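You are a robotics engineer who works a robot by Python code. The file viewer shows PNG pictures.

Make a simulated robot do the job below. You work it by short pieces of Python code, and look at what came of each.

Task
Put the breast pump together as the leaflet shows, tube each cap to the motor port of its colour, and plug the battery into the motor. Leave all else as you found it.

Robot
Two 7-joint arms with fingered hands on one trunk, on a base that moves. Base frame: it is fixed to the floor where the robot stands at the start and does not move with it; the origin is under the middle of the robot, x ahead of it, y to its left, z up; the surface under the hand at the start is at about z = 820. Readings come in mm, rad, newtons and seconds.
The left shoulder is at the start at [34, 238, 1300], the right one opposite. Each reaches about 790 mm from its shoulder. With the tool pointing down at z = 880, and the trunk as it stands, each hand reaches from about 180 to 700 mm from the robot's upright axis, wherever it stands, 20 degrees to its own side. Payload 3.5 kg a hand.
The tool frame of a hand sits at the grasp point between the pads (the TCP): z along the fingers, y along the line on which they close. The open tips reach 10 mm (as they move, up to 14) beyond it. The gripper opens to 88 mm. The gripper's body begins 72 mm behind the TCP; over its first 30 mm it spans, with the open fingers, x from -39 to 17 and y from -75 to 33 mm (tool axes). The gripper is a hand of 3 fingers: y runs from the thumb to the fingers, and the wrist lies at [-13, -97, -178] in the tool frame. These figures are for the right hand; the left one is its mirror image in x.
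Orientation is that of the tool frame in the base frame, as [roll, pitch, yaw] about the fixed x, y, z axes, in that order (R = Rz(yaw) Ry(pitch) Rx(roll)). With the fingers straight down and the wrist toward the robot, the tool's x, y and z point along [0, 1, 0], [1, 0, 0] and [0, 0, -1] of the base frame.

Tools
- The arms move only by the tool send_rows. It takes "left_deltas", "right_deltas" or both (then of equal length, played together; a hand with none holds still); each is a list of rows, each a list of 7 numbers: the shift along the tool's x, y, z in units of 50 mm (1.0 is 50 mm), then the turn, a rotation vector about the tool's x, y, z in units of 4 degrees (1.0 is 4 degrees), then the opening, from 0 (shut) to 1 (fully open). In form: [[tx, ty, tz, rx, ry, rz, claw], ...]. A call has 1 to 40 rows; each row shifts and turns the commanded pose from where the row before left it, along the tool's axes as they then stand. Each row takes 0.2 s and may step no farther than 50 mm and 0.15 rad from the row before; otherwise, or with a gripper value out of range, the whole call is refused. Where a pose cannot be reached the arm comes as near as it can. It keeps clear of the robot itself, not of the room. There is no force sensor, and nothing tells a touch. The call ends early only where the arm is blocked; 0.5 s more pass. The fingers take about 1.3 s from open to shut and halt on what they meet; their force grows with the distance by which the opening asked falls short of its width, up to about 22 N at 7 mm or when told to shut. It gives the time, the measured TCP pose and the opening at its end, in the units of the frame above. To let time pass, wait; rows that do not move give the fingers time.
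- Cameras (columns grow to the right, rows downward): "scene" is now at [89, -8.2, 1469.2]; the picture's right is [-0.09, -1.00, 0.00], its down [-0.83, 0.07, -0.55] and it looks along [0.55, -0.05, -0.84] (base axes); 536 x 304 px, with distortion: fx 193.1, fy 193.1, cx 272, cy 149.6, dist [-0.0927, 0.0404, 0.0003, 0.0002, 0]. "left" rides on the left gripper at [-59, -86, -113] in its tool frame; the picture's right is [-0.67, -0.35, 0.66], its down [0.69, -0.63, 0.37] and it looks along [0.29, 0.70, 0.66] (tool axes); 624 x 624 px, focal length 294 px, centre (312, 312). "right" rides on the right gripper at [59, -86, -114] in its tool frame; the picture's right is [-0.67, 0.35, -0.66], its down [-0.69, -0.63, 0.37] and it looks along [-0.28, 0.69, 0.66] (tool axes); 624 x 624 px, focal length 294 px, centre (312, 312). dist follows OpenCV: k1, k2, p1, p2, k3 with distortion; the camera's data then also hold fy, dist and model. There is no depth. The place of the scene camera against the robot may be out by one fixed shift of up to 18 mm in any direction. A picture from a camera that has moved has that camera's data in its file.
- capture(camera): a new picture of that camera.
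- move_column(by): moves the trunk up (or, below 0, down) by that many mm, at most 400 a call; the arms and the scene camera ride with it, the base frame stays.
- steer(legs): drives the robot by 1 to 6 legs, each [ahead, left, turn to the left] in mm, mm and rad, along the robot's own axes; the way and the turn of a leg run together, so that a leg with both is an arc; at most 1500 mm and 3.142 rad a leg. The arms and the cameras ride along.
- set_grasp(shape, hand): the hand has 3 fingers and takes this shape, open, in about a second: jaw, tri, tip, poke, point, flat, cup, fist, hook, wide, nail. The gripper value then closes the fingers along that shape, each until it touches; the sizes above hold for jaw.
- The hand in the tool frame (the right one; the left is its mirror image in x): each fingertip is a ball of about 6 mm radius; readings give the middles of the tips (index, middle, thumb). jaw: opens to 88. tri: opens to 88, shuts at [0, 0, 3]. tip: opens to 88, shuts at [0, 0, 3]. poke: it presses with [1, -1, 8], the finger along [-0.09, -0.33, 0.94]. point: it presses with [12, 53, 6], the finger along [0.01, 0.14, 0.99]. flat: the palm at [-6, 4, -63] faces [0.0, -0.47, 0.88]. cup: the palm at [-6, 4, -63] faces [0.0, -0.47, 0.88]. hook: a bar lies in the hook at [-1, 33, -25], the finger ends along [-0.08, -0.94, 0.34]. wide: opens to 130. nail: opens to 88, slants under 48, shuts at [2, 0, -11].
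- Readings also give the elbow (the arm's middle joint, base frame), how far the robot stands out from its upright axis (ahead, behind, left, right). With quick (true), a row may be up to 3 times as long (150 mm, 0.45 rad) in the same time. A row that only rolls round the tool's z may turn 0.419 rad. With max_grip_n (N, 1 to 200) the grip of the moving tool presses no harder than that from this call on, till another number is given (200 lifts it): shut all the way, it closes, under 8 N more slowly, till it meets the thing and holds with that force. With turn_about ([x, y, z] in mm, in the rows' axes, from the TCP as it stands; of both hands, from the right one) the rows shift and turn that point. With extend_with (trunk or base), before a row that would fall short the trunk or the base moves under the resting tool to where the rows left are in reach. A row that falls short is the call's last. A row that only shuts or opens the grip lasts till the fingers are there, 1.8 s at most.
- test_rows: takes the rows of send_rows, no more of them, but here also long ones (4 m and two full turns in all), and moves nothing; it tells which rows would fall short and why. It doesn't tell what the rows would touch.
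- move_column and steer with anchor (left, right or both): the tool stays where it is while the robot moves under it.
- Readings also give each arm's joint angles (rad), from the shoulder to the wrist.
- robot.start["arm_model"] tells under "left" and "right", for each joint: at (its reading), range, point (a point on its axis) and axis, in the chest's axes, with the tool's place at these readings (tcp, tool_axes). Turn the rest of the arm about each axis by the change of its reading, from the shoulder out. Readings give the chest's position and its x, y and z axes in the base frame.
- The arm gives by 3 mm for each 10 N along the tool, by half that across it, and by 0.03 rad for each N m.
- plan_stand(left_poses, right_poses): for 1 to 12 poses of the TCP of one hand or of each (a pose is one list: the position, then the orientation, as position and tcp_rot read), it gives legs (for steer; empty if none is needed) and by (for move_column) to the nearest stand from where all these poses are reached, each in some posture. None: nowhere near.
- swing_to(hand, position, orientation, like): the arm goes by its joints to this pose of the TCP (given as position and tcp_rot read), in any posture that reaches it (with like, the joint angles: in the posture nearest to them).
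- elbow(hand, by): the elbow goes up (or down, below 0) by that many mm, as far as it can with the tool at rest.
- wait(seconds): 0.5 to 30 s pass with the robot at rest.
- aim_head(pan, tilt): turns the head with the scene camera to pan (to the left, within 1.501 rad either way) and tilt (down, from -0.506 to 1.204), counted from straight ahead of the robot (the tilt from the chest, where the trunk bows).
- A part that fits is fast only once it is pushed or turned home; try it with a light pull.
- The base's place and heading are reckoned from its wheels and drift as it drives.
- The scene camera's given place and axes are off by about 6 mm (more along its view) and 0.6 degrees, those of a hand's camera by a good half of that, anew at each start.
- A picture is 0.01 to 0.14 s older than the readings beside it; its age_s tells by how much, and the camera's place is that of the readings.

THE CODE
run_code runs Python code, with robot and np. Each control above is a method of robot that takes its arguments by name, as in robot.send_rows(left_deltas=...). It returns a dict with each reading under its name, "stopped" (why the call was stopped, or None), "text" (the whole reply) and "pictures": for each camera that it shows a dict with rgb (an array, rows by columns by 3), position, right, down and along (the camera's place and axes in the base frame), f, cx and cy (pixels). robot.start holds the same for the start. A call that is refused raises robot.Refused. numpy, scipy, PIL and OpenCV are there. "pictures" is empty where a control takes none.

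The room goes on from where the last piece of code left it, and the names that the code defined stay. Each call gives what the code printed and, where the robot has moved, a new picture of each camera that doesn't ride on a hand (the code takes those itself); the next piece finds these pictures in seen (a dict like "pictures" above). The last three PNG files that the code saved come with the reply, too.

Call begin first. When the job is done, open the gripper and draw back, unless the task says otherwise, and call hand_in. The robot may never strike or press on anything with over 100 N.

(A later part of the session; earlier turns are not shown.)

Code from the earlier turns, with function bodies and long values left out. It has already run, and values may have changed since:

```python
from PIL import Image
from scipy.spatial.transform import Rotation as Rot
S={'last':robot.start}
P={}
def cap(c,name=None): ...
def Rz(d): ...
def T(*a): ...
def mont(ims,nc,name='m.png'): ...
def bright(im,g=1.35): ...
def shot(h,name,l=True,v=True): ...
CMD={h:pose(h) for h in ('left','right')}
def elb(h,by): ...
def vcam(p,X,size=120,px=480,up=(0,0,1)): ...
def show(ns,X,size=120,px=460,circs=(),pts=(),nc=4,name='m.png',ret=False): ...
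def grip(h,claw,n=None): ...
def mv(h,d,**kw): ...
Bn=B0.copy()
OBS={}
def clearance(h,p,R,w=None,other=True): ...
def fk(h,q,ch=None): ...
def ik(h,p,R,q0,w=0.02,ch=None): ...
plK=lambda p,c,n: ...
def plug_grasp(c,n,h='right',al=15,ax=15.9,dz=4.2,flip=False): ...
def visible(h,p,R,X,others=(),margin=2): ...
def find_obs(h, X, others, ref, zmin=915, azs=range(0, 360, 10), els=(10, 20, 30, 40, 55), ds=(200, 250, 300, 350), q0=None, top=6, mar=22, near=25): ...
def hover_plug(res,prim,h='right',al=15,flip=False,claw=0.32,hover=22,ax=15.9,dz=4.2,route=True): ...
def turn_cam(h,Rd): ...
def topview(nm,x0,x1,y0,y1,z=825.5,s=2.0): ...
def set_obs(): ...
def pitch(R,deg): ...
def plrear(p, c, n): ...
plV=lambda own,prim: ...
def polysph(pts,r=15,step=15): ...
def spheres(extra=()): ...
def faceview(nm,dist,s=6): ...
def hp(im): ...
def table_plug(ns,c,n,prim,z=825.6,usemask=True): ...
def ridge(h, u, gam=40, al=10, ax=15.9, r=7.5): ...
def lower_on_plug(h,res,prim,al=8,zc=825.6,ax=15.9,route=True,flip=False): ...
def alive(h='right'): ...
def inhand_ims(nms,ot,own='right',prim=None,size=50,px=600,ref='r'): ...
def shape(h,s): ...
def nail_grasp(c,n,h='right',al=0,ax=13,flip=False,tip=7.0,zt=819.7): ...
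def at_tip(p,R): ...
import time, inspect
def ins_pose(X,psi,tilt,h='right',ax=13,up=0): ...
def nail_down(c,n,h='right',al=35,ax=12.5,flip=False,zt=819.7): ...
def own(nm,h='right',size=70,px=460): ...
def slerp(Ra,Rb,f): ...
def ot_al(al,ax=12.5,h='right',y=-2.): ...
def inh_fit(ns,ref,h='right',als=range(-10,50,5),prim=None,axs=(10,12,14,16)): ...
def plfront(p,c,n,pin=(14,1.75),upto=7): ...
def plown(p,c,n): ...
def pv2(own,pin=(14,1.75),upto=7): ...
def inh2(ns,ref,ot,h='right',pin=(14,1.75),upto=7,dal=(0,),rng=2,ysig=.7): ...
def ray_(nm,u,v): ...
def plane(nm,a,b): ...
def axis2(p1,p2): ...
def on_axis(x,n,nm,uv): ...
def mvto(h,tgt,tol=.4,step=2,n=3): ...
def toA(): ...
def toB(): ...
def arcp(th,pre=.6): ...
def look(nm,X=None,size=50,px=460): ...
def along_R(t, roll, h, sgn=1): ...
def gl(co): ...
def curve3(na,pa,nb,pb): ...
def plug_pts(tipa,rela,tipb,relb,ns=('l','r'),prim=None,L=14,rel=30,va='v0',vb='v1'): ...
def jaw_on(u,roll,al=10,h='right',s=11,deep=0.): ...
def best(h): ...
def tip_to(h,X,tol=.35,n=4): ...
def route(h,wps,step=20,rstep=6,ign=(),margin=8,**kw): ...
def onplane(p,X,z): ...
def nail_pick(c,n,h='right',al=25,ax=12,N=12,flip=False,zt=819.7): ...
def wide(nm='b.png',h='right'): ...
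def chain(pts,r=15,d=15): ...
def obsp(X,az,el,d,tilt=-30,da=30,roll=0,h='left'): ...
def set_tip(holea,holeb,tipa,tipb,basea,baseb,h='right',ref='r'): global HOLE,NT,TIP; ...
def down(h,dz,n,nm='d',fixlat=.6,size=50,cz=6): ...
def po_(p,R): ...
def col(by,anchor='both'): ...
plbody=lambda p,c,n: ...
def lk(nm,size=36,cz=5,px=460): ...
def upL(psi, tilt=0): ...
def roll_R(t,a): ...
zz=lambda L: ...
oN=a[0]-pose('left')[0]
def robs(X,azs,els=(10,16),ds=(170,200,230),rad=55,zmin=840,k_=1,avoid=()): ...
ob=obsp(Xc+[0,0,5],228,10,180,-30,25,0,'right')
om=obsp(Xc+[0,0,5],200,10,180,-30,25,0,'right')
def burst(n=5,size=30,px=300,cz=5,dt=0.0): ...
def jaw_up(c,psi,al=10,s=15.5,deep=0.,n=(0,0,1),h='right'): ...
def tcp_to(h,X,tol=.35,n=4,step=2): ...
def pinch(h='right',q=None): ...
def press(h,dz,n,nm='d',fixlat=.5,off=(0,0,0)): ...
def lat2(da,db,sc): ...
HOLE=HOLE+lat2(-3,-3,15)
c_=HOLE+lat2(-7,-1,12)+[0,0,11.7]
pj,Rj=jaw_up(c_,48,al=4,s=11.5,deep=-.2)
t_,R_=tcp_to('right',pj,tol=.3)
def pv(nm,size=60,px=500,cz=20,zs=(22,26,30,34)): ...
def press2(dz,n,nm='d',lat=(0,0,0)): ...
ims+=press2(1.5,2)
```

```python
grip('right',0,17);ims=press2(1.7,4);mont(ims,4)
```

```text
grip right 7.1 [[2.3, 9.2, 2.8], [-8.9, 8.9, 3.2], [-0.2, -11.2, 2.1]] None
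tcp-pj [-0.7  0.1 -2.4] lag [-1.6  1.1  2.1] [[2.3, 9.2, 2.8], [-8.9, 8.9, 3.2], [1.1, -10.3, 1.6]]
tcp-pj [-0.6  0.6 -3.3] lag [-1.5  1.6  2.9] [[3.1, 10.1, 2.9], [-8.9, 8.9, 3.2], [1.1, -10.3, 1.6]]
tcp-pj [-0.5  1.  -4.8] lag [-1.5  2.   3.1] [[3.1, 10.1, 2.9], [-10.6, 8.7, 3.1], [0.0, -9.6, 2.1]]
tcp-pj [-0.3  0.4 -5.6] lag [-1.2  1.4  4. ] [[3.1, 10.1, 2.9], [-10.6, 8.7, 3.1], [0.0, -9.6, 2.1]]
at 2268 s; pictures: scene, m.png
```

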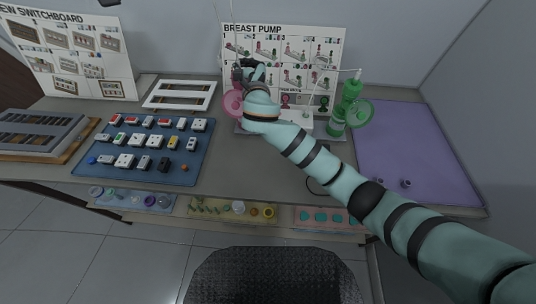

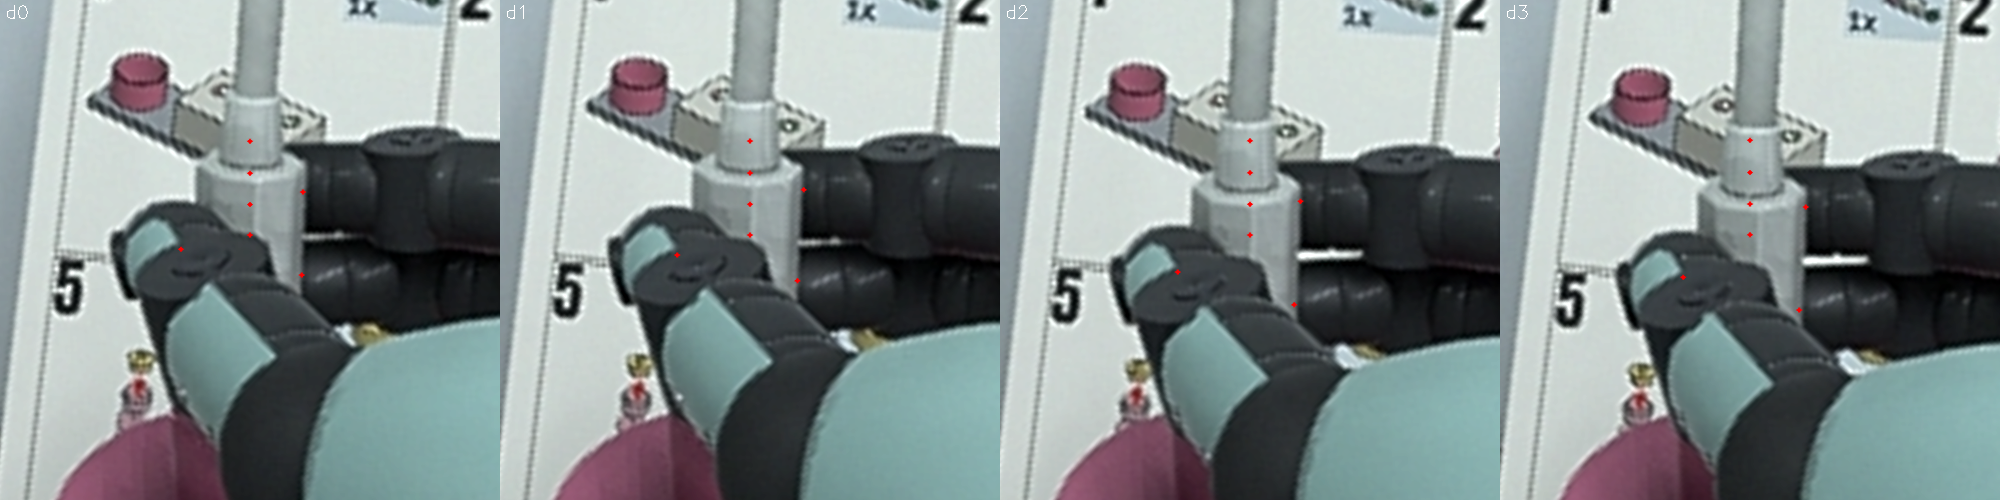

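```python
grip('right',0,20);mv('left',[0,0,-5],step=2,q=True);ims=press2(1.5,3);mont(ims,3)
```

```text
grip right 6.2 [[3.1, 9.9, 3.0], [-9.3, 9.8, 2.7], [0.2, -8.8, 1.0]] None
tcp-pj [-0.8  0.  -8. ] lag [-1.8  1.   3.1] [[5.2, 9.6, 3.8], [-9.1, 9.8, 4.5], [0.2, -8.8, 1.0]]
tcp-pj [-0.2  0.5 -8.4] lag [-1.1  1.5  4.2] [[5.2, 9.6, 3.8], [-9.1, 9.8, 4.5], [0.6, -9.1, 2.2]]
tcp-pj [-0.4  0.4 -9.2] lag [-1.4  1.4  4.9] [[5.2, 9.6, 3.8], [-9.1, 9.8, 4.5], [0.6, -9.1, 2.2]]
at 2273 s; pictures: scene, m.png
```

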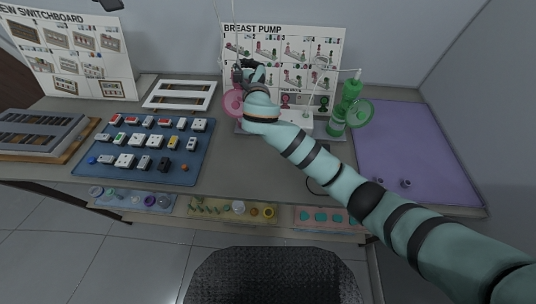

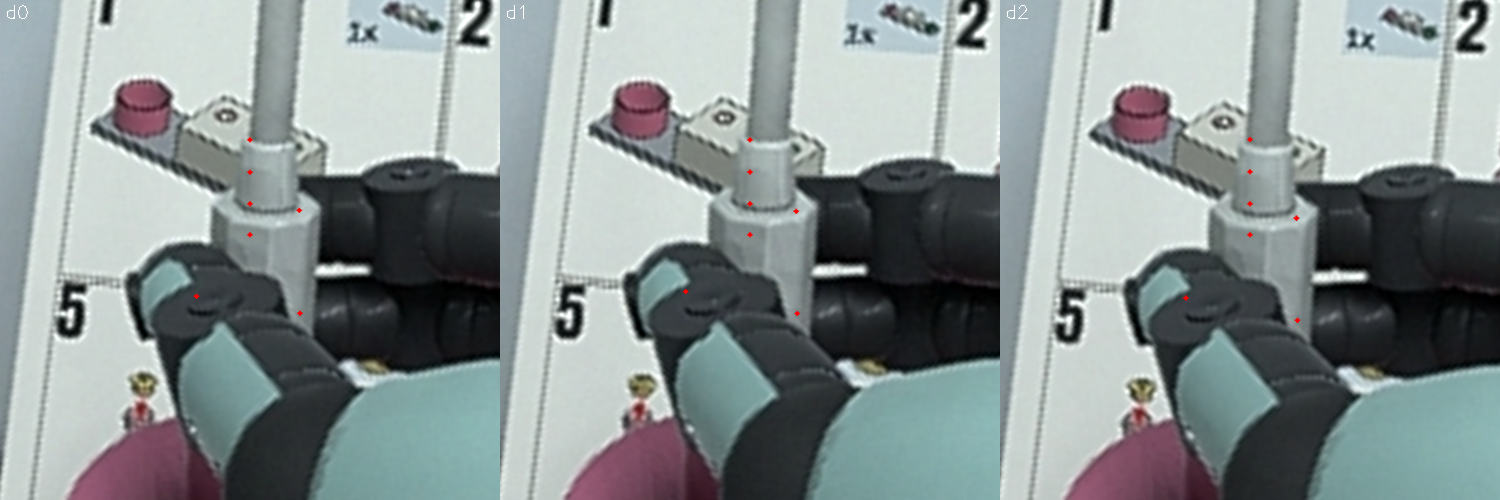

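```python
mv('right',[0,0,4],step=1,q=True);grip('right',0.27);ims=pv('r0')
pj2=jaw_up(HOLE+[0,0,3.6],48,al=4,s=14.3,deep=-.2)[0]
tcp_to('right',pj2,tol=.4);ims+=pv('r1');mont(ims,2)
```

```text
grip right 23.9 [[4.6, 17.7, 2.6], [-9.2, 18.1, 3.3], [0.2, -19.4, 1.6]] None
tcp err [-0.15 -0.26  0.  ] True
at 2276 s; pictures: scene, m.png
```

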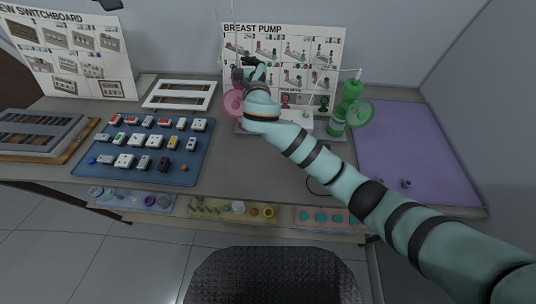

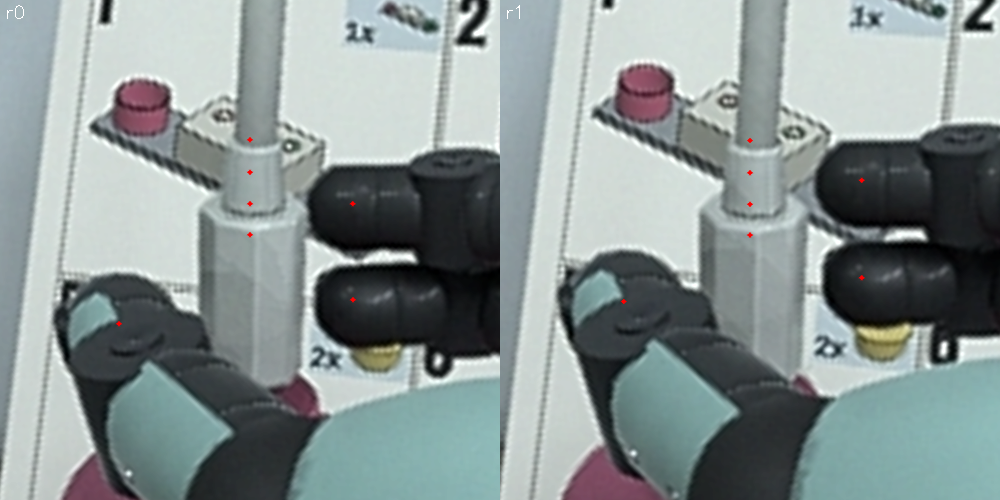

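```python
pj=pj2;grip('right',0,20);ims=pv('r2');print('lag0',P['r2']['best'][0]-CMD['right'][0]);ims+=press2(1.8,5);mont(ims,3)
```

```text
grip right 5.1 [[6.1, 8.2, 3.8], [-8.7, 9.1, 3.6], [-0.3, -10.5, 2.7]] None
lag0 [-0.64  0.94  0.92]
tcp-pj [-0.1  0.1 -1.1] lag [-0.5  1.3  1.9] [[6.1, 8.2, 3.8], [-8.7, 9.1, 3.6], [-0.3, -10.5, 2.7]]
tcp-pj [-1.2  0.1 -1. ] lag [-1.6  1.3  3.8] [[1.8, 8.1, 3.9], [-8.7, 9.1, 3.6], [0.5, -11.0, 2.5]]
tcp-pj [-0.6 -0.5 -1.8] lag [-1.   0.7  4.8] [[1.8, 8.1, 3.9], [-8.7, 9.1, 3.6], [2.7, -10.8, 2.4]]
tcp-pj [-0.2 -0.3 -4.6] lag [-0.7  0.9  3.8] [[1.2, 9.4, 3.3], [-8.7, 9.1, 3.6], [1.1, -10.6, 1.6]]
tcp-pj [-0.2 -0.1 -6.1] lag [-0.7  1.1  4.1] [[5.3, 8.0, 4.6], [-8.5, 9.2, 2.6], [1.1, -10.6, 1.6]]
at 2283 s; pictures: scene, m.png
```

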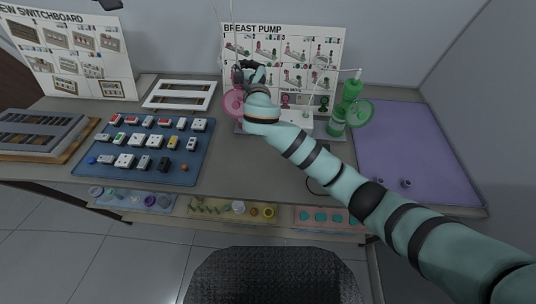

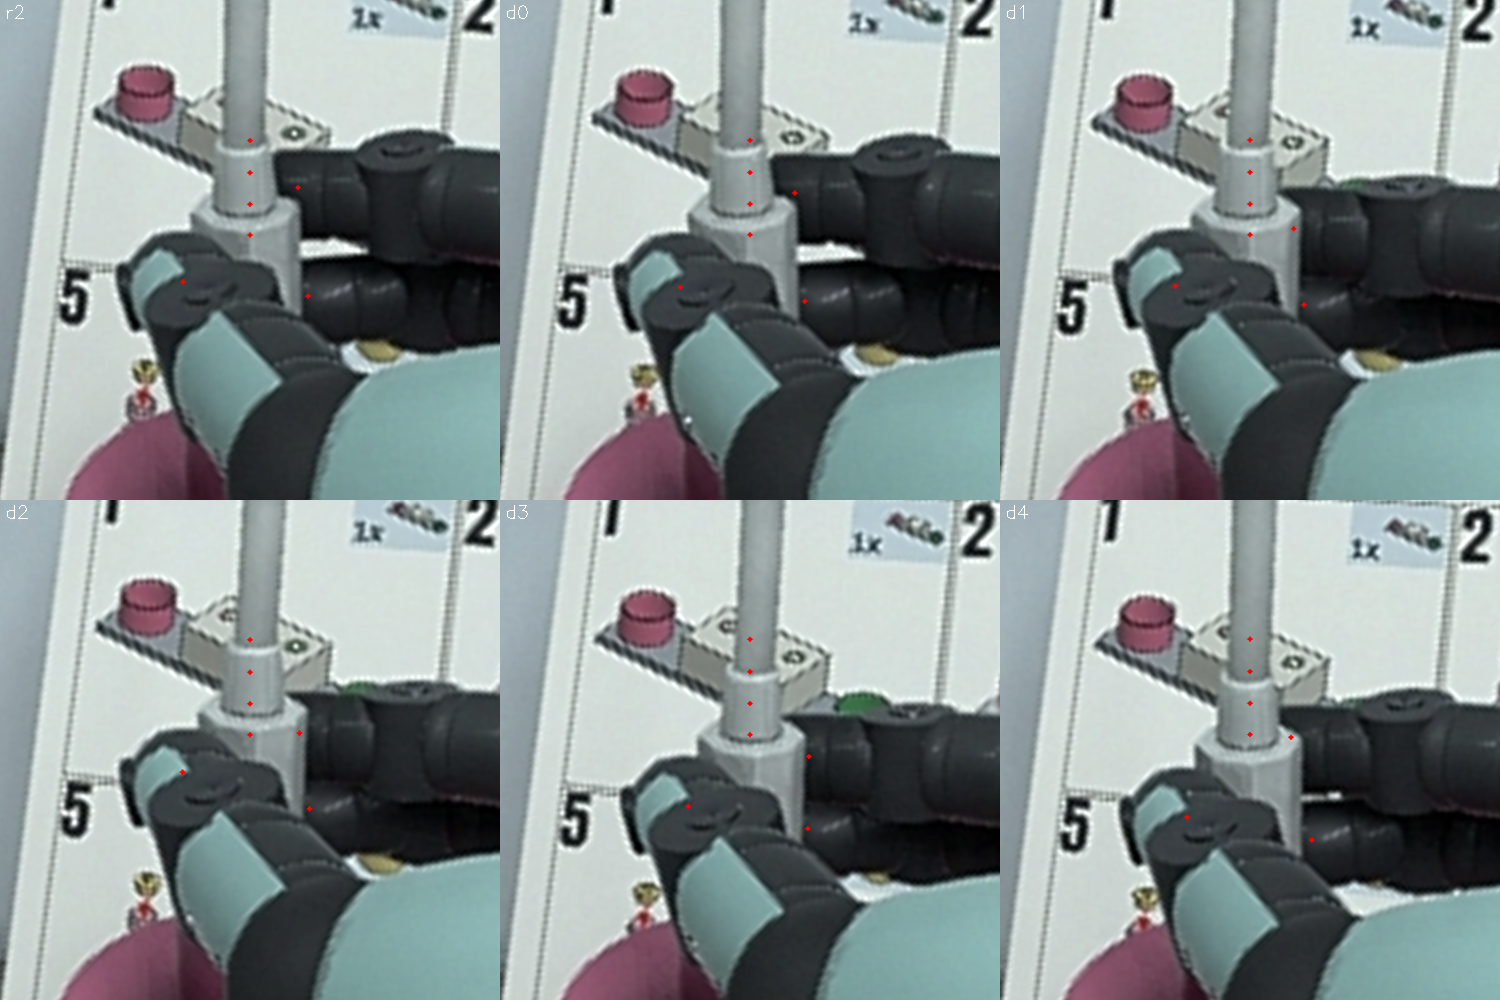

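```python
mv('right',[0,0,4.5],step=1.5,q=True);grip('right',0.3)
mv('right',-Rj[:,2]*30+[0,0,5],step=6,q=True)
route('right',[(pj-Rj[:,2]*80+[0,0,16],Rj),ob],ign=('p',));shot('right','lb',v=False)
route('right',[om]);shot('right','la',v=False)
show(['la','lb'],HOLE+[0,0,8],size=50,px=600,pts=[HOLE,HOLE+[0,0,22]])
```

```text
grip right 25.2 [[4.7, 18.8, 3.7], [-9.0, 19.1, 2.4], [-0.1, -19.9, 1.9]] None
5 rows: every row is in reach
right [ 621.8  195.6 1035.7] [1.302, 0.78, -1.213, 1.696, 0.585, -0.951, 1.503] [324.4, -133.9, 1163.2] 25.2
1 rows: every row is in reach
right [ 555.6  198.2 1033.9] [1.169, 0.529, -1.072, 1.887, 0.709, -2.005, 2.073] [326.4, -75.6, 1100.3] 25.2
at 2295 s; pictures: scene, m.png
```

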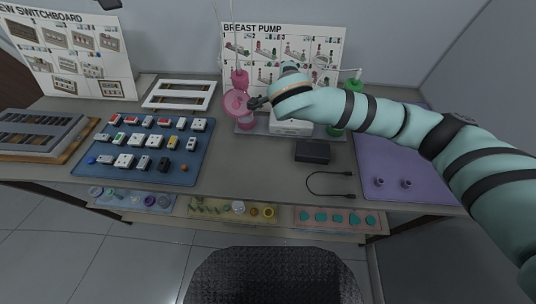

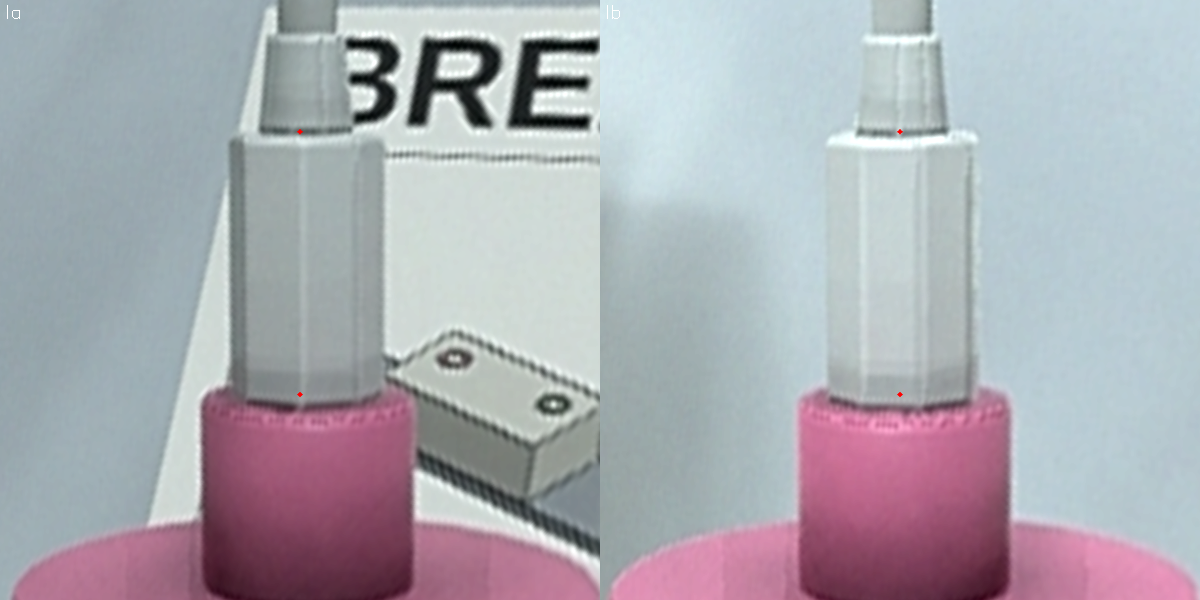

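```python
HOLEcap=HOLE.copy();Xp=np.array(Bn[1])
OBS['pplug']=chain([HOLEcap,HOLEcap+[0,0,35]],r=8,d=8)
old=CMD['left'];psiN=15;CMD['left']=(Xp-Rz(psiN)@oN,upL(psiN,20));print(CMD['left'][0])
RO=robs(Xp+[0,0,5],range(130,230,10),els=(10,16,24),ds=(170,200,230,260),rad=45,k_=2,zmin=835)
CMD['left']=old
```

```text
[ 614.72  212.02 1081.58]
130 234 (10, 230, -30, 25, -30) [485. 245. 880.] 93 [ 0.9 -0.3 -0.8  0.9  0.5 -2.6  2.6] [ 237.  137. 1017.]
140 162 (10, 170, -60, 10, 0) [518. 177. 933.] 76 [ 0.8 -0.1 -1.   1.   0.  -2.7  2.7] [241.  77. 987.]
140 162 (10, 170, -45, 40, -30) [491. 170. 909.] 88 [ 0.8 -0.2 -0.7  1.   0.2 -2.8  2.5] [228. 109. 992.]
150 162 (10, 170, -60, 10, 0) [526. 163. 933.] 76 [ 0.8  0.1 -1.2  1.3  0.1 -2.6  2.6] [256.  22. 986.]
150 162 (10, 170, -45, 40, -30) [500. 152. 909.] 88 [ 0.8 -0.  -0.9  1.3  0.3 -2.7  2.4] [239.  53. 978.]
160 162 (10, 170, -60, 10, 0) [536. 151. 933.] 76 [ 0.9  0.3 -1.3  1.5  0.1 -2.4  2.6] [ 272.  -26. 1000.]
160 162 (10, 170, -45, 40, -30) [513. 135. 909.] 88 [ 0.8  0.2 -1.1  1.5  0.4 -2.6  2.3] [258.  -1. 986.]
170 162 (10, 170, -45, 40, -30) [528. 121. 909.] 88 [ 0.9  0.4 -1.2  1.6  0.4 -2.4  2.2] [ 281.  -49. 1013.]
170 165 (10, 170, -60, 25, -30) [553. 151. 948.] 55 [ 1.1  0.4 -1.5  1.6  0.3 -2.2  2.2] [ 312.  -54. 1058.]
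180 184 (10, 200, -75, -10, 0) [543. 180. 974.] 52 [ 1.1  0.6 -1.7  1.7 -0.3 -1.9  2.8] [ 314. -102. 1085.]
180 188 (10, 200, -60, 10, 0) [532. 133. 938.] 90 [ 1.   0.6 -1.5  1.8 -0.  -2.1  2.6] [ 286. -109. 1044.]
190 176 (10, 200, -75, -10, -30) [536. 220. 991.] 50 [ 1.5  0.6 -2.1  1.7 -0.5 -1.6  2.5] [ 345.  -91. 1174.]
190 189 (10, 200, -45, 40, -30) [535.  97. 914.] 109 [ 1.   0.7 -1.5  1.9  0.3 -2.   2.1] [ 296. -130. 1074.]
200 176 (10, 200, -75, -10, -30) [536. 208. 991.] 50 [ 1.5  0.7 -2.2  1.7 -0.7 -1.6  2.8] [ 347.  -93. 1198.]
200 201 (10, 230, -75, -10, -30) [509. 198. 996.] 79 [ 1.5  0.7 -2.2  1.8 -0.7 -1.6  2.7] [ 342. -109. 1203.]
210 252 (16, 260, -60, 10, -30) [527. 133. 991.] 92 [ 1.4  1.  -1.9  2.  -0.7 -1.2  2.4] [ 297. -190. 1203.]
210 254 (10, 260, -60, 10, -30) [521. 130. 964.] 97 [ 1.4  1.  -2.1  1.9 -0.7 -1.3  2.5] [ 307. -176. 1198.]
at 2295 s; pictures: none, as the robot has not moved
```

```python
Xo=Xp+[0,0,5]
pa=obsp(Xo,142,12,180,-60,10,0,'right');pm=obsp(Xo,170,12,195,-65,5,-10,'right');pb=obsp(Xo,200,12,210,-75,-10,-30,'right')
print(pa[0],pm[0],pb[0])
route('right',[(np.array([500,180,1000.]),slerp(om[1],pm[1],.5)),pm])
r=elb('right',-50)
pl,Rl=CMD['left'];RLn=upL(psiN,20);pLn=Xp+[0,0,40]-Rz(psiN)@oN
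route('left',[(np.array([575,290,pl[2]-5]),upL(0,20)),(np.array([595,235,pl[2]-25]),upL(8,20)),(np.array([610,215,1190.]),RLn)],step=10,rstep=3)
wide('b.png')
```

```text
[512.35 179.26 941.18] [538.77 169.74 964.45] [ 528.44  205.57 1000.19]
2 rows: every row is in reach
right [539.7 171.8 964.6] [1.042, 0.473, -1.517, 1.71, -0.009, -2.161, 2.409] [300.7, -73.4, 1050.2] 25.2
elbow [266.9, -76.9, 1006.7] None
3 rows: every row is in reach
left [ 607.3  214.  1190.2] [1.597, 0.682, -1.155, 1.766, 0.798, -1.243, 0.279] [346.9, 543.9, 1231.5] 0.0
at 2305 s; pictures: scene, b.png
```

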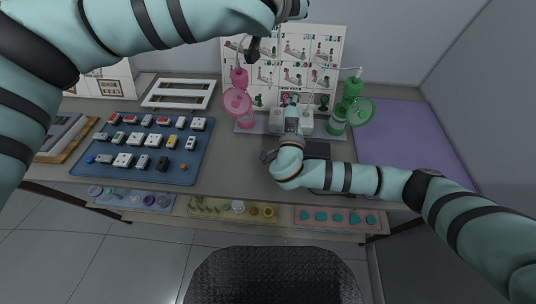

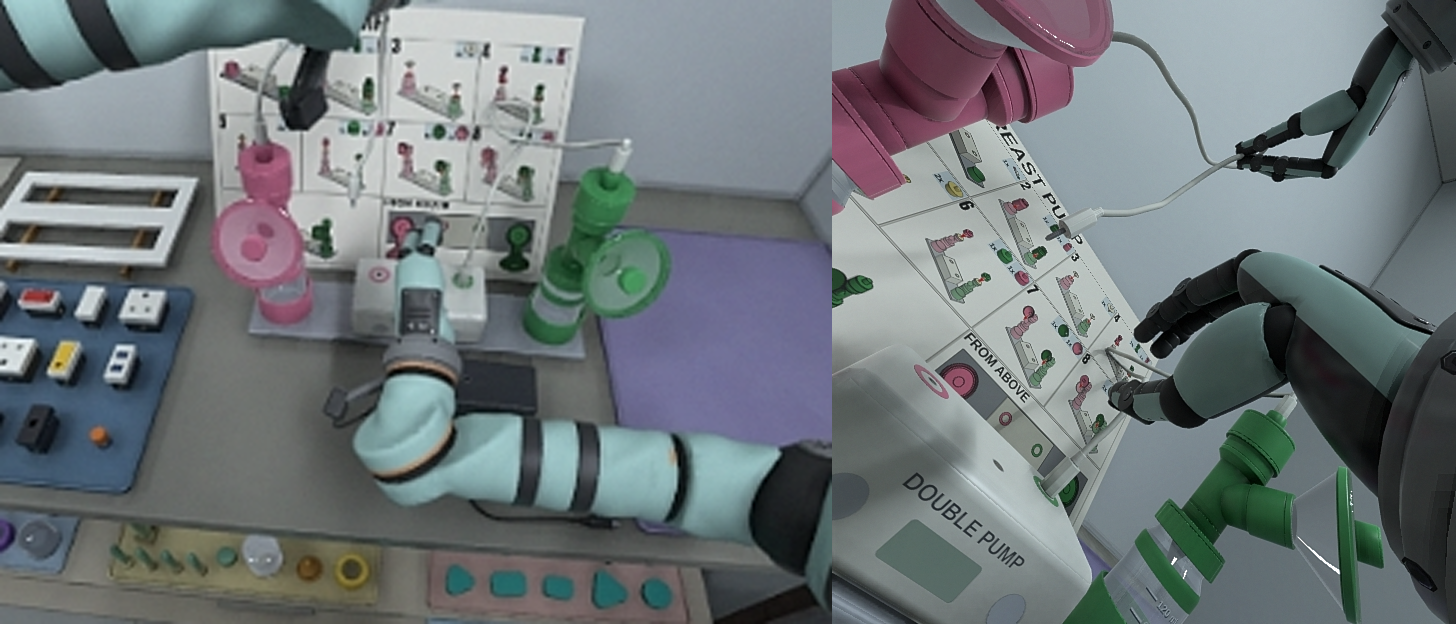

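```python
mv('left',[3,-2,-60],step=8);robot.wait(seconds=1)
route('right',[pb]);shot('right','lb');route('right',[pm,pa]);shot('right','la')
show(['la','lb'],Xp+[0,0,35],size=120,px=620,pts=[Xp])
Image.fromarray(np.hstack([bright(P[n]['rgb'],1.2) for n in ('la','lb')])).save('b.png')
```

```text
left [ 609.5  212.5 1130.3] err [-3.5 -0.5  0.3] [-0.2  0.  -0.1] w 0.0 elb [344.3, 542.1, 1194.5] t 2307.5
2 rows: every row is in reach
right [ 528.6  206.8 1000.8] [1.278, 0.833, -1.799, 1.777, -1.023, -1.222, 2.471] [310.8, -156.1, 1146.9] 25.2
loc 71 dt [ 0.1  -0.85 -1.09] dr [0.04 0.03 0.02] rms 0.033
4 rows: every row is in reach
right [512.9 180.9 941.3] [0.724, -0.14, -0.894, 1.138, -0.349, -2.447, 2.449] [216.1, 79.2, 971.5] 25.2
loc 78 dt [ 0.11 -0.47  0.69] dr [0.04 0.   0.03] rms 0.033
at 2317 s; pictures: scene, m.png, b.png
```

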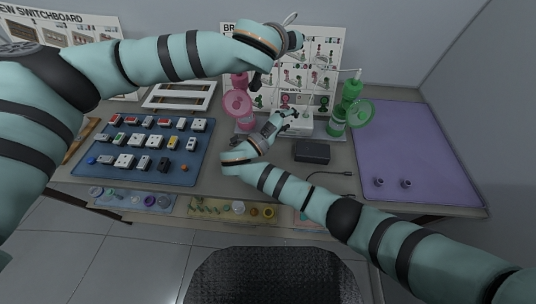

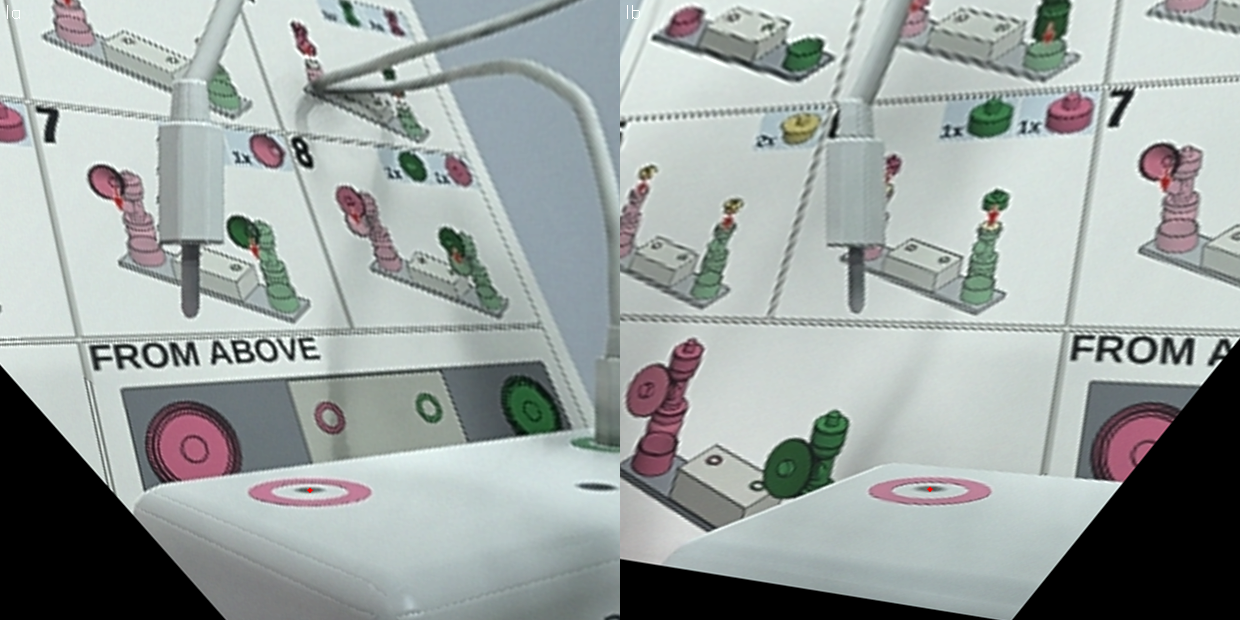

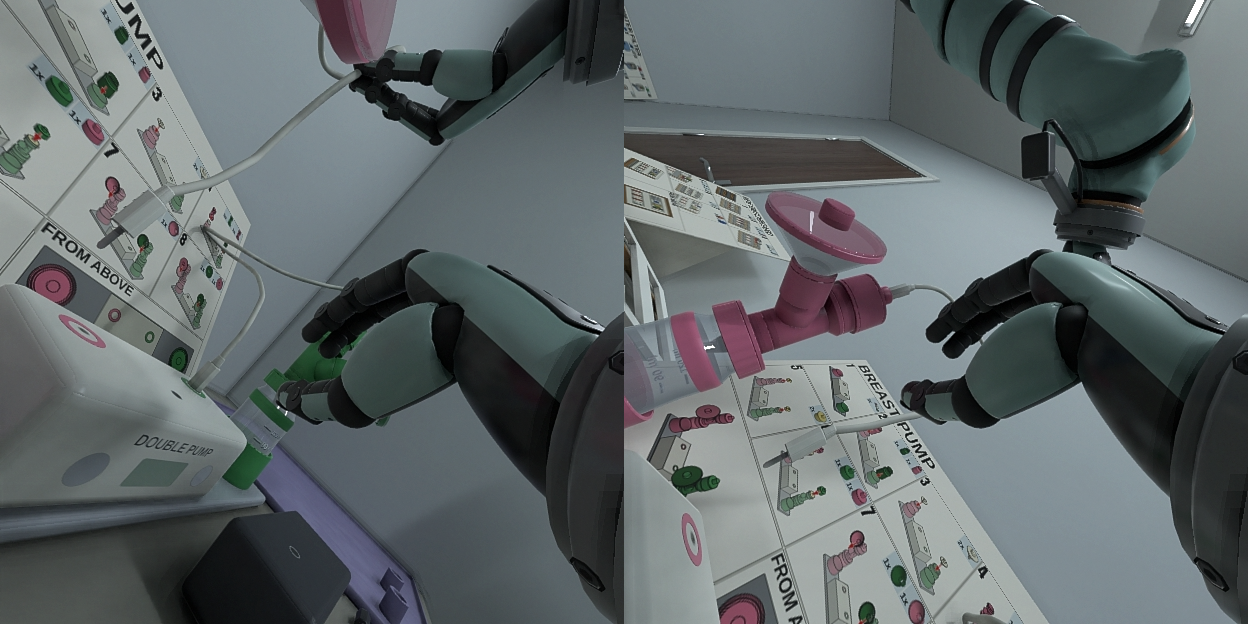

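```python
hl=T('v0',310,491,'v1',310,490);tp=T('v0',190,318,'v1',236,313);print(hl,tp)
HOLE=hl[0].copy();d=HOLE+[0,0,4]-tp[0];print(d)
mv('left',[d[0],d[1],0],step=3,q=True);mv('left',[0,0,d[2]+3],step=5,q=True);robot.wait(seconds=2)
shot('right','la',v=False);route('right',[pm,pb]);shot('right','lb',v=False)
show(['la','lb'],HOLE+[0,0,8],size=40,px=600,pts=[HOLE,HOLE+[0,0,7]])
```

```text
(array([599.93, 214.15, 881.1 ]), array([0.02, 0.02])) (array([610.92, 234.45, 914.83]), array([0.01, 0.01]))
[-10.99 -20.3  -29.73]
4 rows: every row is in reach
right [ 527.9  206.1 1001.2] [1.389, 0.799, -1.951, 1.772, -0.911, -1.354, 2.55] [325.8, -138.9, 1172.9] 25.2
at 2328 s; pictures: scene, m.png
```

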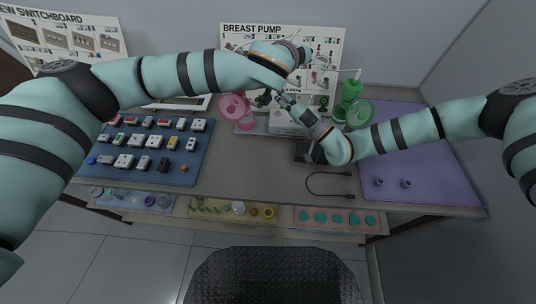

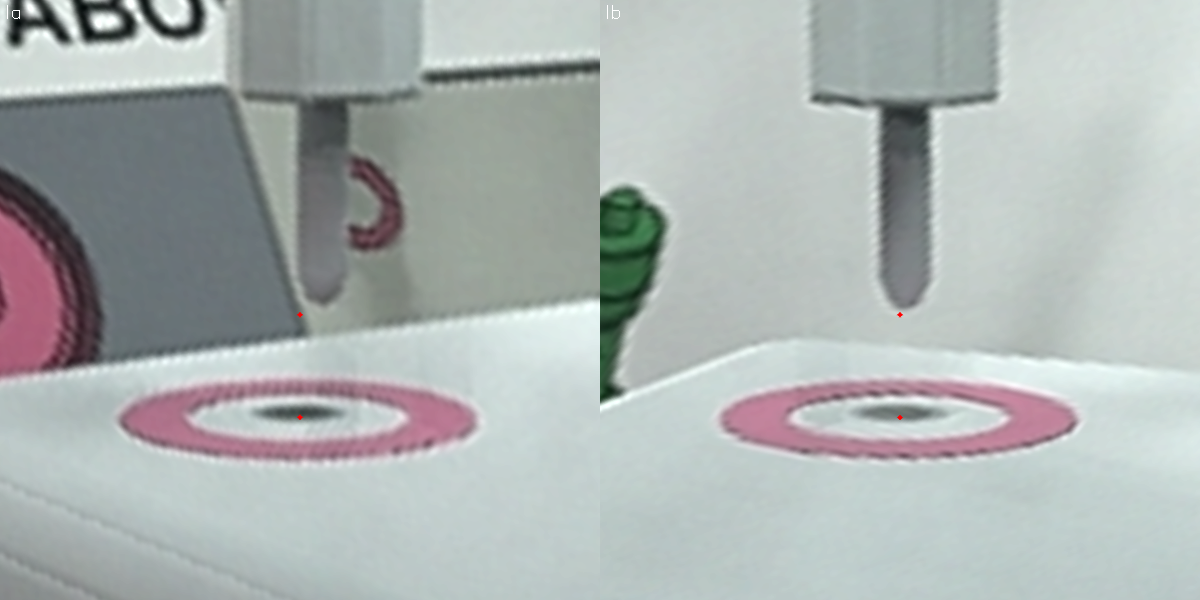

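```python
v=lat2(22.5,6,15);print(v)
mv('left',-v+[0,0,-5.2],step=1,q=True);robot.wait(seconds=1.5)
shot('right','lb',v=False);route('right',[pm,pa]);shot('right','la',v=False)
show(['la','lb'],HOLE+[0,0,8],size=40,px=600,pts=[HOLE])
```

```text
[-1.29 -0.88  0.  ]
4 rows: every row is in reach
right [513.  179.5 942.2] [0.754, -0.106, -0.949, 1.147, -0.216, -2.527, 2.524] [225.0, 71.9, 970.2] 25.2
at 2340 s; pictures: scene, m.png
```

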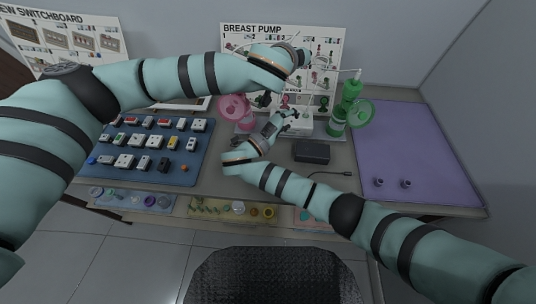

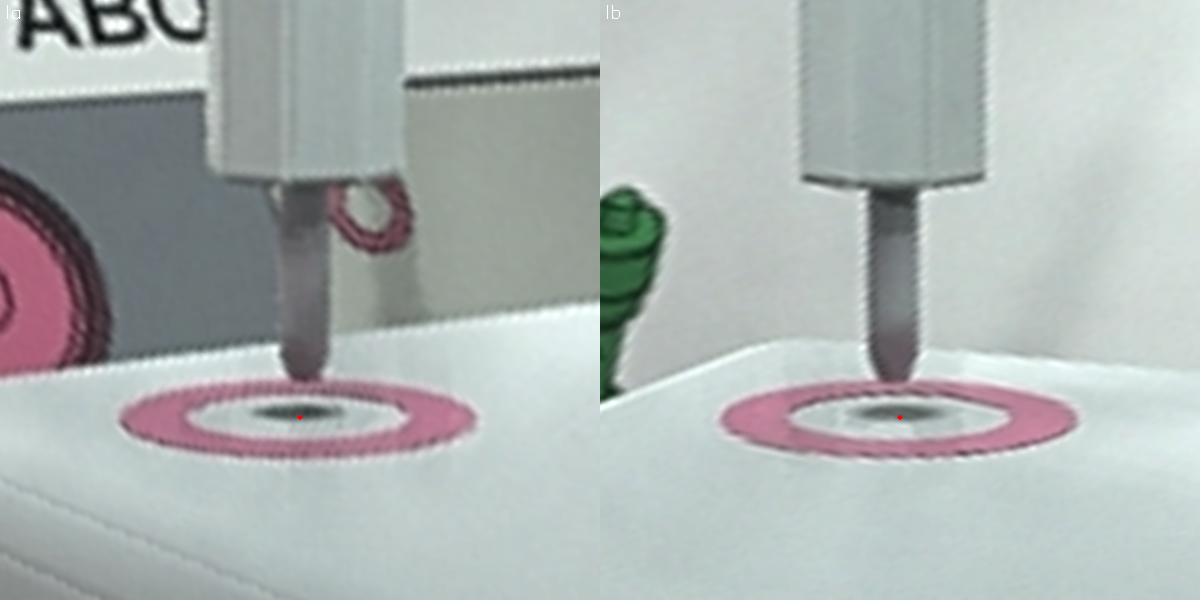

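```python
v=lat2(4,-6,15);print(v)
mv('left',-v,step=1,q=True);robot.wait(seconds=1)
ims=[]
for i,dz in enumerate((2,1.5,1.5,1.2)):
    mv('left',[0,0,-dz],step=1,q=True)
    shot('right','d%d'%i,v=False);ims+=show(['d%d'%i],HOLE+[0,0,14],size=44,px=440,ret=True,pts=[HOLE])
mont(ims,4)
```

```text
[-0.66  0.19  0.  ]
at 2350 s; pictures: scene, m.png
```

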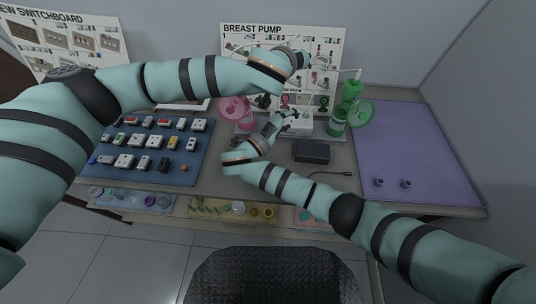

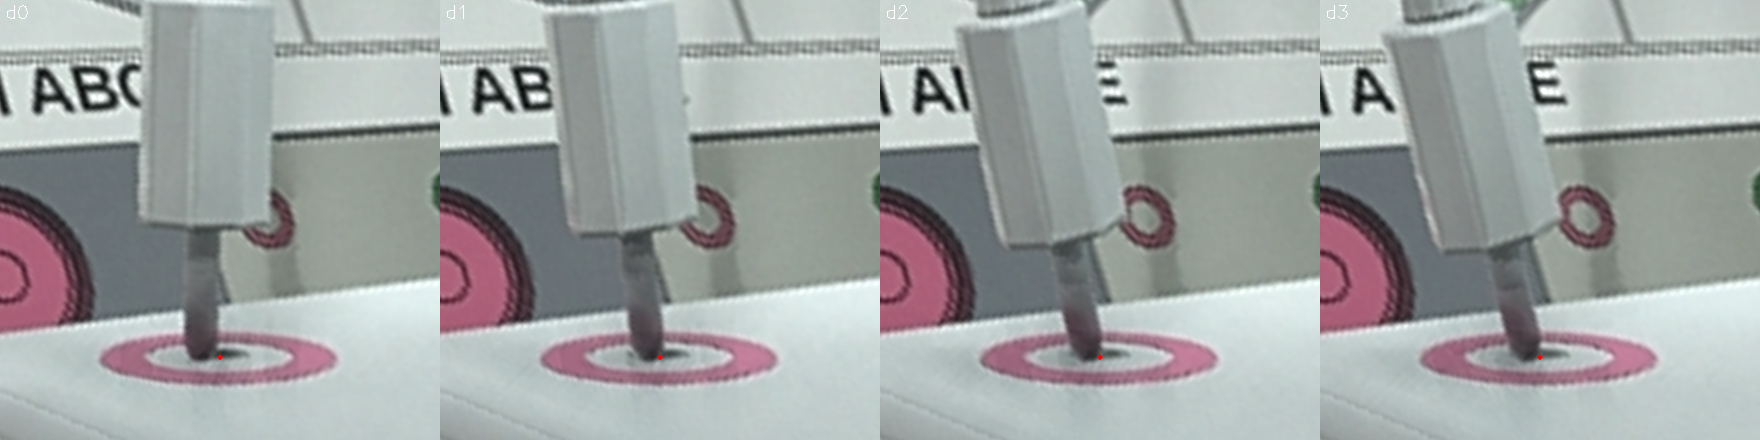

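```python
mv('left',[0,0,5.5],step=1.5,q=True);robot.wait(seconds=2)
ims=[]
for i in range(3):
    shot('right','d%d'%i,v=False);ims+=show(['d%d'%i],HOLE+[0,0,8],size=30,px=450,ret=True,pts=[HOLE]);q=shot('left','l',v=False);print(q['best'][0],'tcpv' in q,CMD['left'][0]);robot.wait(seconds=1.3)
mont(ims,3)
Image.fromarray(bright(P['l']['rgb'],1.2)).save('b.png')
```

```text
[ 599.53  192.77 1097.19] True [ 603.96  193.39 1097.37]
[ 599.54  192.78 1097.19] True [ 603.96  193.39 1097.37]
[ 599.52  192.76 1097.19] True [ 603.96  193.39 1097.37]
at 2362 s; pictures: scene, m.png, b.png
```

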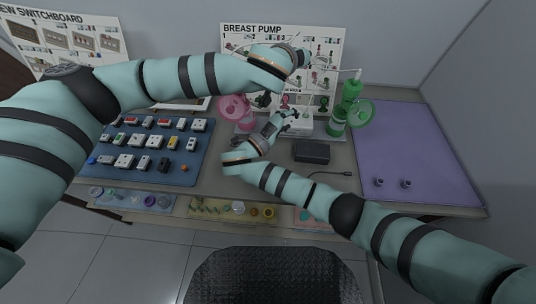

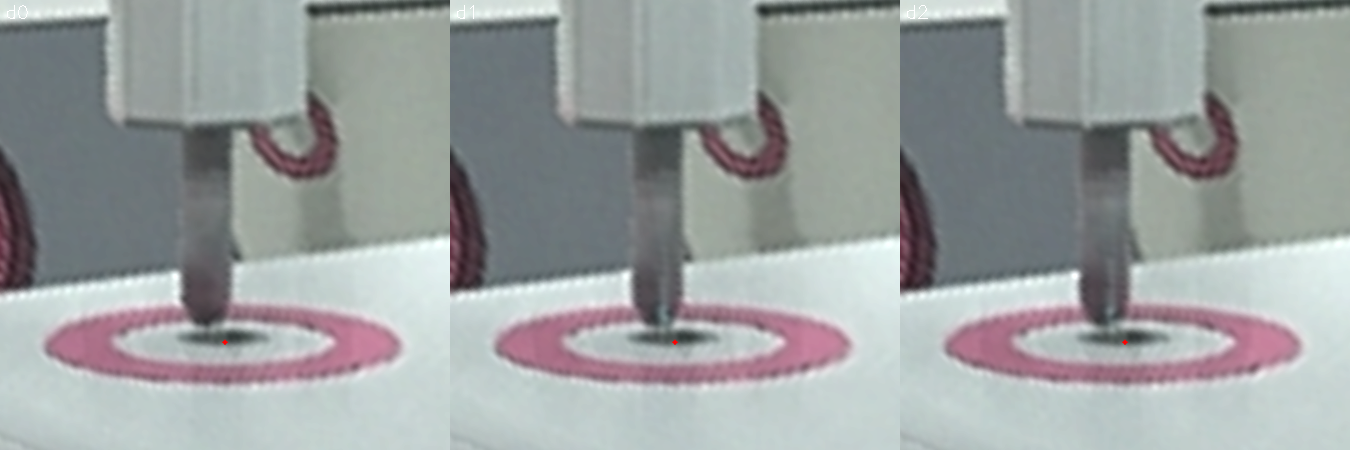

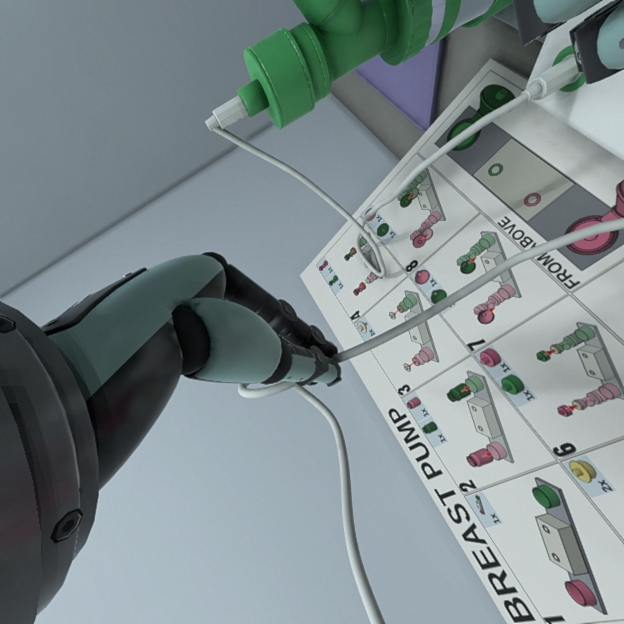

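```python
shot('right','la',v=False);tl0=best('left')[0];route('right',[pm,pb]);shot('right','lb',v=False);print(best('left')[0]-tl0)
show(['la','lb'],HOLE+[0,0,8],size=30,px=600,pts=[HOLE])
```

```text
4 rows: every row is in reach
right [ 528.8  205.9 1000.7] [1.478, 0.763, -2.073, 1.768, -0.817, -1.463, 2.625] [332.7, -123.6, 1190.8] 25.2
[ 0.06 -0.82  0.39]
at 2368 s; pictures: scene, m.png
```

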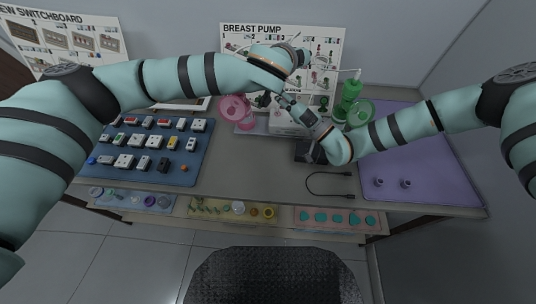

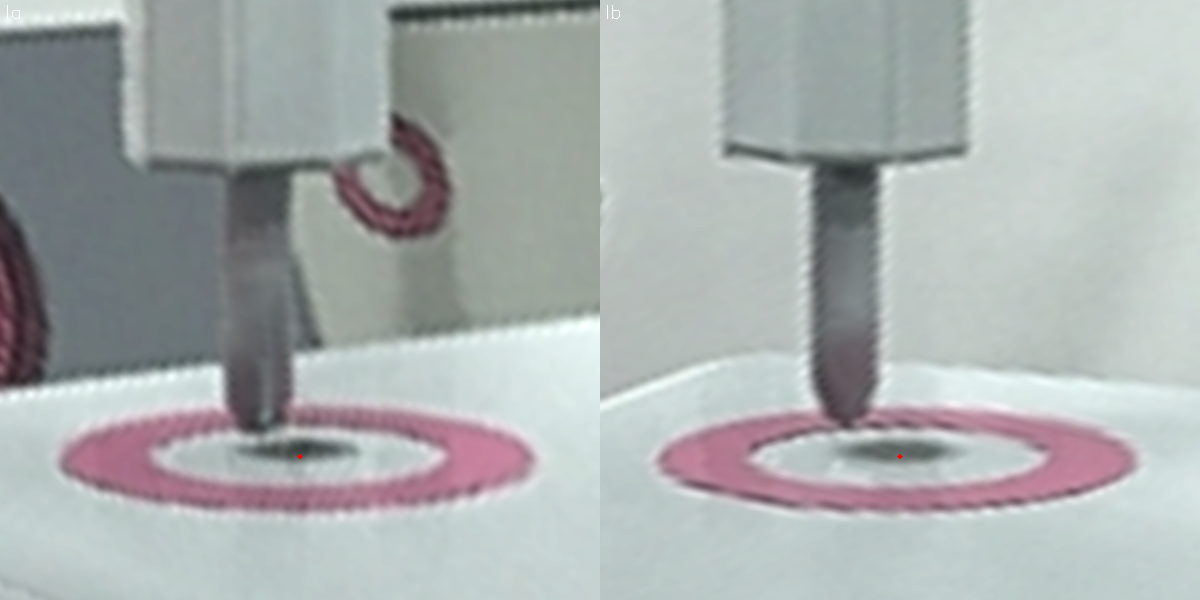

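```python
def pinx(nm,z=6,size=30,px=300):
    q=vcam(P[nm],HOLE+[0,0,8],size,px);g=q['rgb'].astype(float).mean(2);sc=px/size
    y=int(px/2+(8-z)*sc);row=g[y-8:y+8].mean(0);k=np.ones(int(3.3*sc));k=np.r_[-np.ones(int(1.2*sc))*1.375,k,-np.ones(int(1.2*sc))*1.375];k-=k.mean()
    c=np.convolve(row,k,'same');c[:40]=1e9;c[-40:]=1e9;i=np.argmin(c);return (i-(px-1)/2-(.5 if len(k)%2==0 else 0))/sc
raw=[];tt0=time.time()
for i in range(14):
    r=robot.capture(camera='right');raw.append((r['clock'],r['pictures']['right']));time.sleep(0.07*(i%4))
for c_,p_ in raw:
    q=dict(P['lb']);q['rgb']=p_['rgb'];P['_t']=q;print(round(c_,2),round(pinx('_t'),2),end=' | ')
```

```text
Traceback (most recent call last):
  File "code413", line 7, in <module>
    r=robot.capture(camera='right');raw.append((r['clock'],r['pictures']['right']));time.sleep(0.07*(i%4))
                                                ~^^^^^^^^^
KeyError: 'clock'
at 2372 s; pictures: none, as the robot has not moved
```

```python
def track(n=14,nm='lb'):
    raw=[]
    for i in range(n):
        raw.append(cap('right'));time.sleep(0.07*(i%4))
    o=[]
    for p_ in raw:
        q=dict(P[nm]);q['rgb']=p_['rgb'];P['_t']=q;o.append(round(pinx('_t'),2))
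    return o
print(track());robot.wait(seconds=2);print(track())
print(best('left')[0]-tl0)
```

```text
[np.float64(-2.65), np.float64(-2.55), np.float64(-2.55), np.float64(-2.55), np.float64(-2.55), np.float64(-2.55), np.float64(-2.55), np.float64(-2.55), np.float64(-2.55), np.float64(-2.55), np.float64(-2.55), np.float64(-2.55), np.float64(-2.55), np.float64(-2.55)]
[np.float64(-2.55), np.float64(-2.55), np.float64(-2.55), np.float64(-2.55), np.float64(-2.55), np.float64(-2.55), np.float64(-2.55), np.float64(-2.55), np.float64(-2.55), np.float64(-2.55), np.float64(-2.55), np.float64(-2.55), np.float64(-2.65), np.float64(-2.55)]
[ 0.09 -0.75  0.43]
at 2384 s; pictures: scene
```

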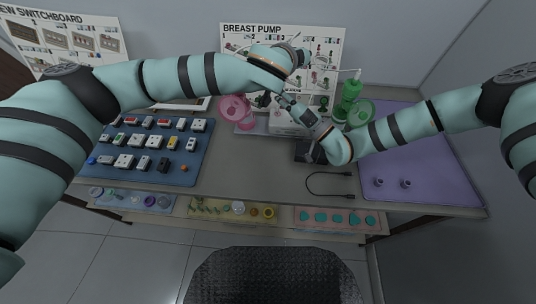

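```python
show(['la','lb'],HOLE+[0,0,8],ret=True)
v=lat2(-1.4,-2.58,1);print(v)
tl1=best('left')[0];tgt=tl1-v+[0,0,.3]
tcp_to('left',tgt,tol=.25,n=5,step=1);robot.wait(seconds=1.5)
shot('right','lb',v=False);tlb=best('left')[0];print('b',pinx('lb'),tlb-tgt)
route('right',[pm,pa]);shot('right','la',v=False);tla=best('left')[0];print('a',tla-tgt)
show(['la','lb'],HOLE+[0,0,8],size=30,px=600,pts=[HOLE])
```

```text
[-0.81  2.45  0.  ]
tcp err [-0.02 -0.8  -0.24] True
b 0.65 [-0.03 -0.84 -0.22]
4 rows: every row is in reach
right [512.6 179.7 942.3] [0.78, -0.098, -0.981, 1.141, -0.117, -2.597, 2.595] [228.9, 70.8, 978.1] 25.2
a [-0.06 -0.02 -0.17]
at 2398 s; pictures: scene, m.png
```

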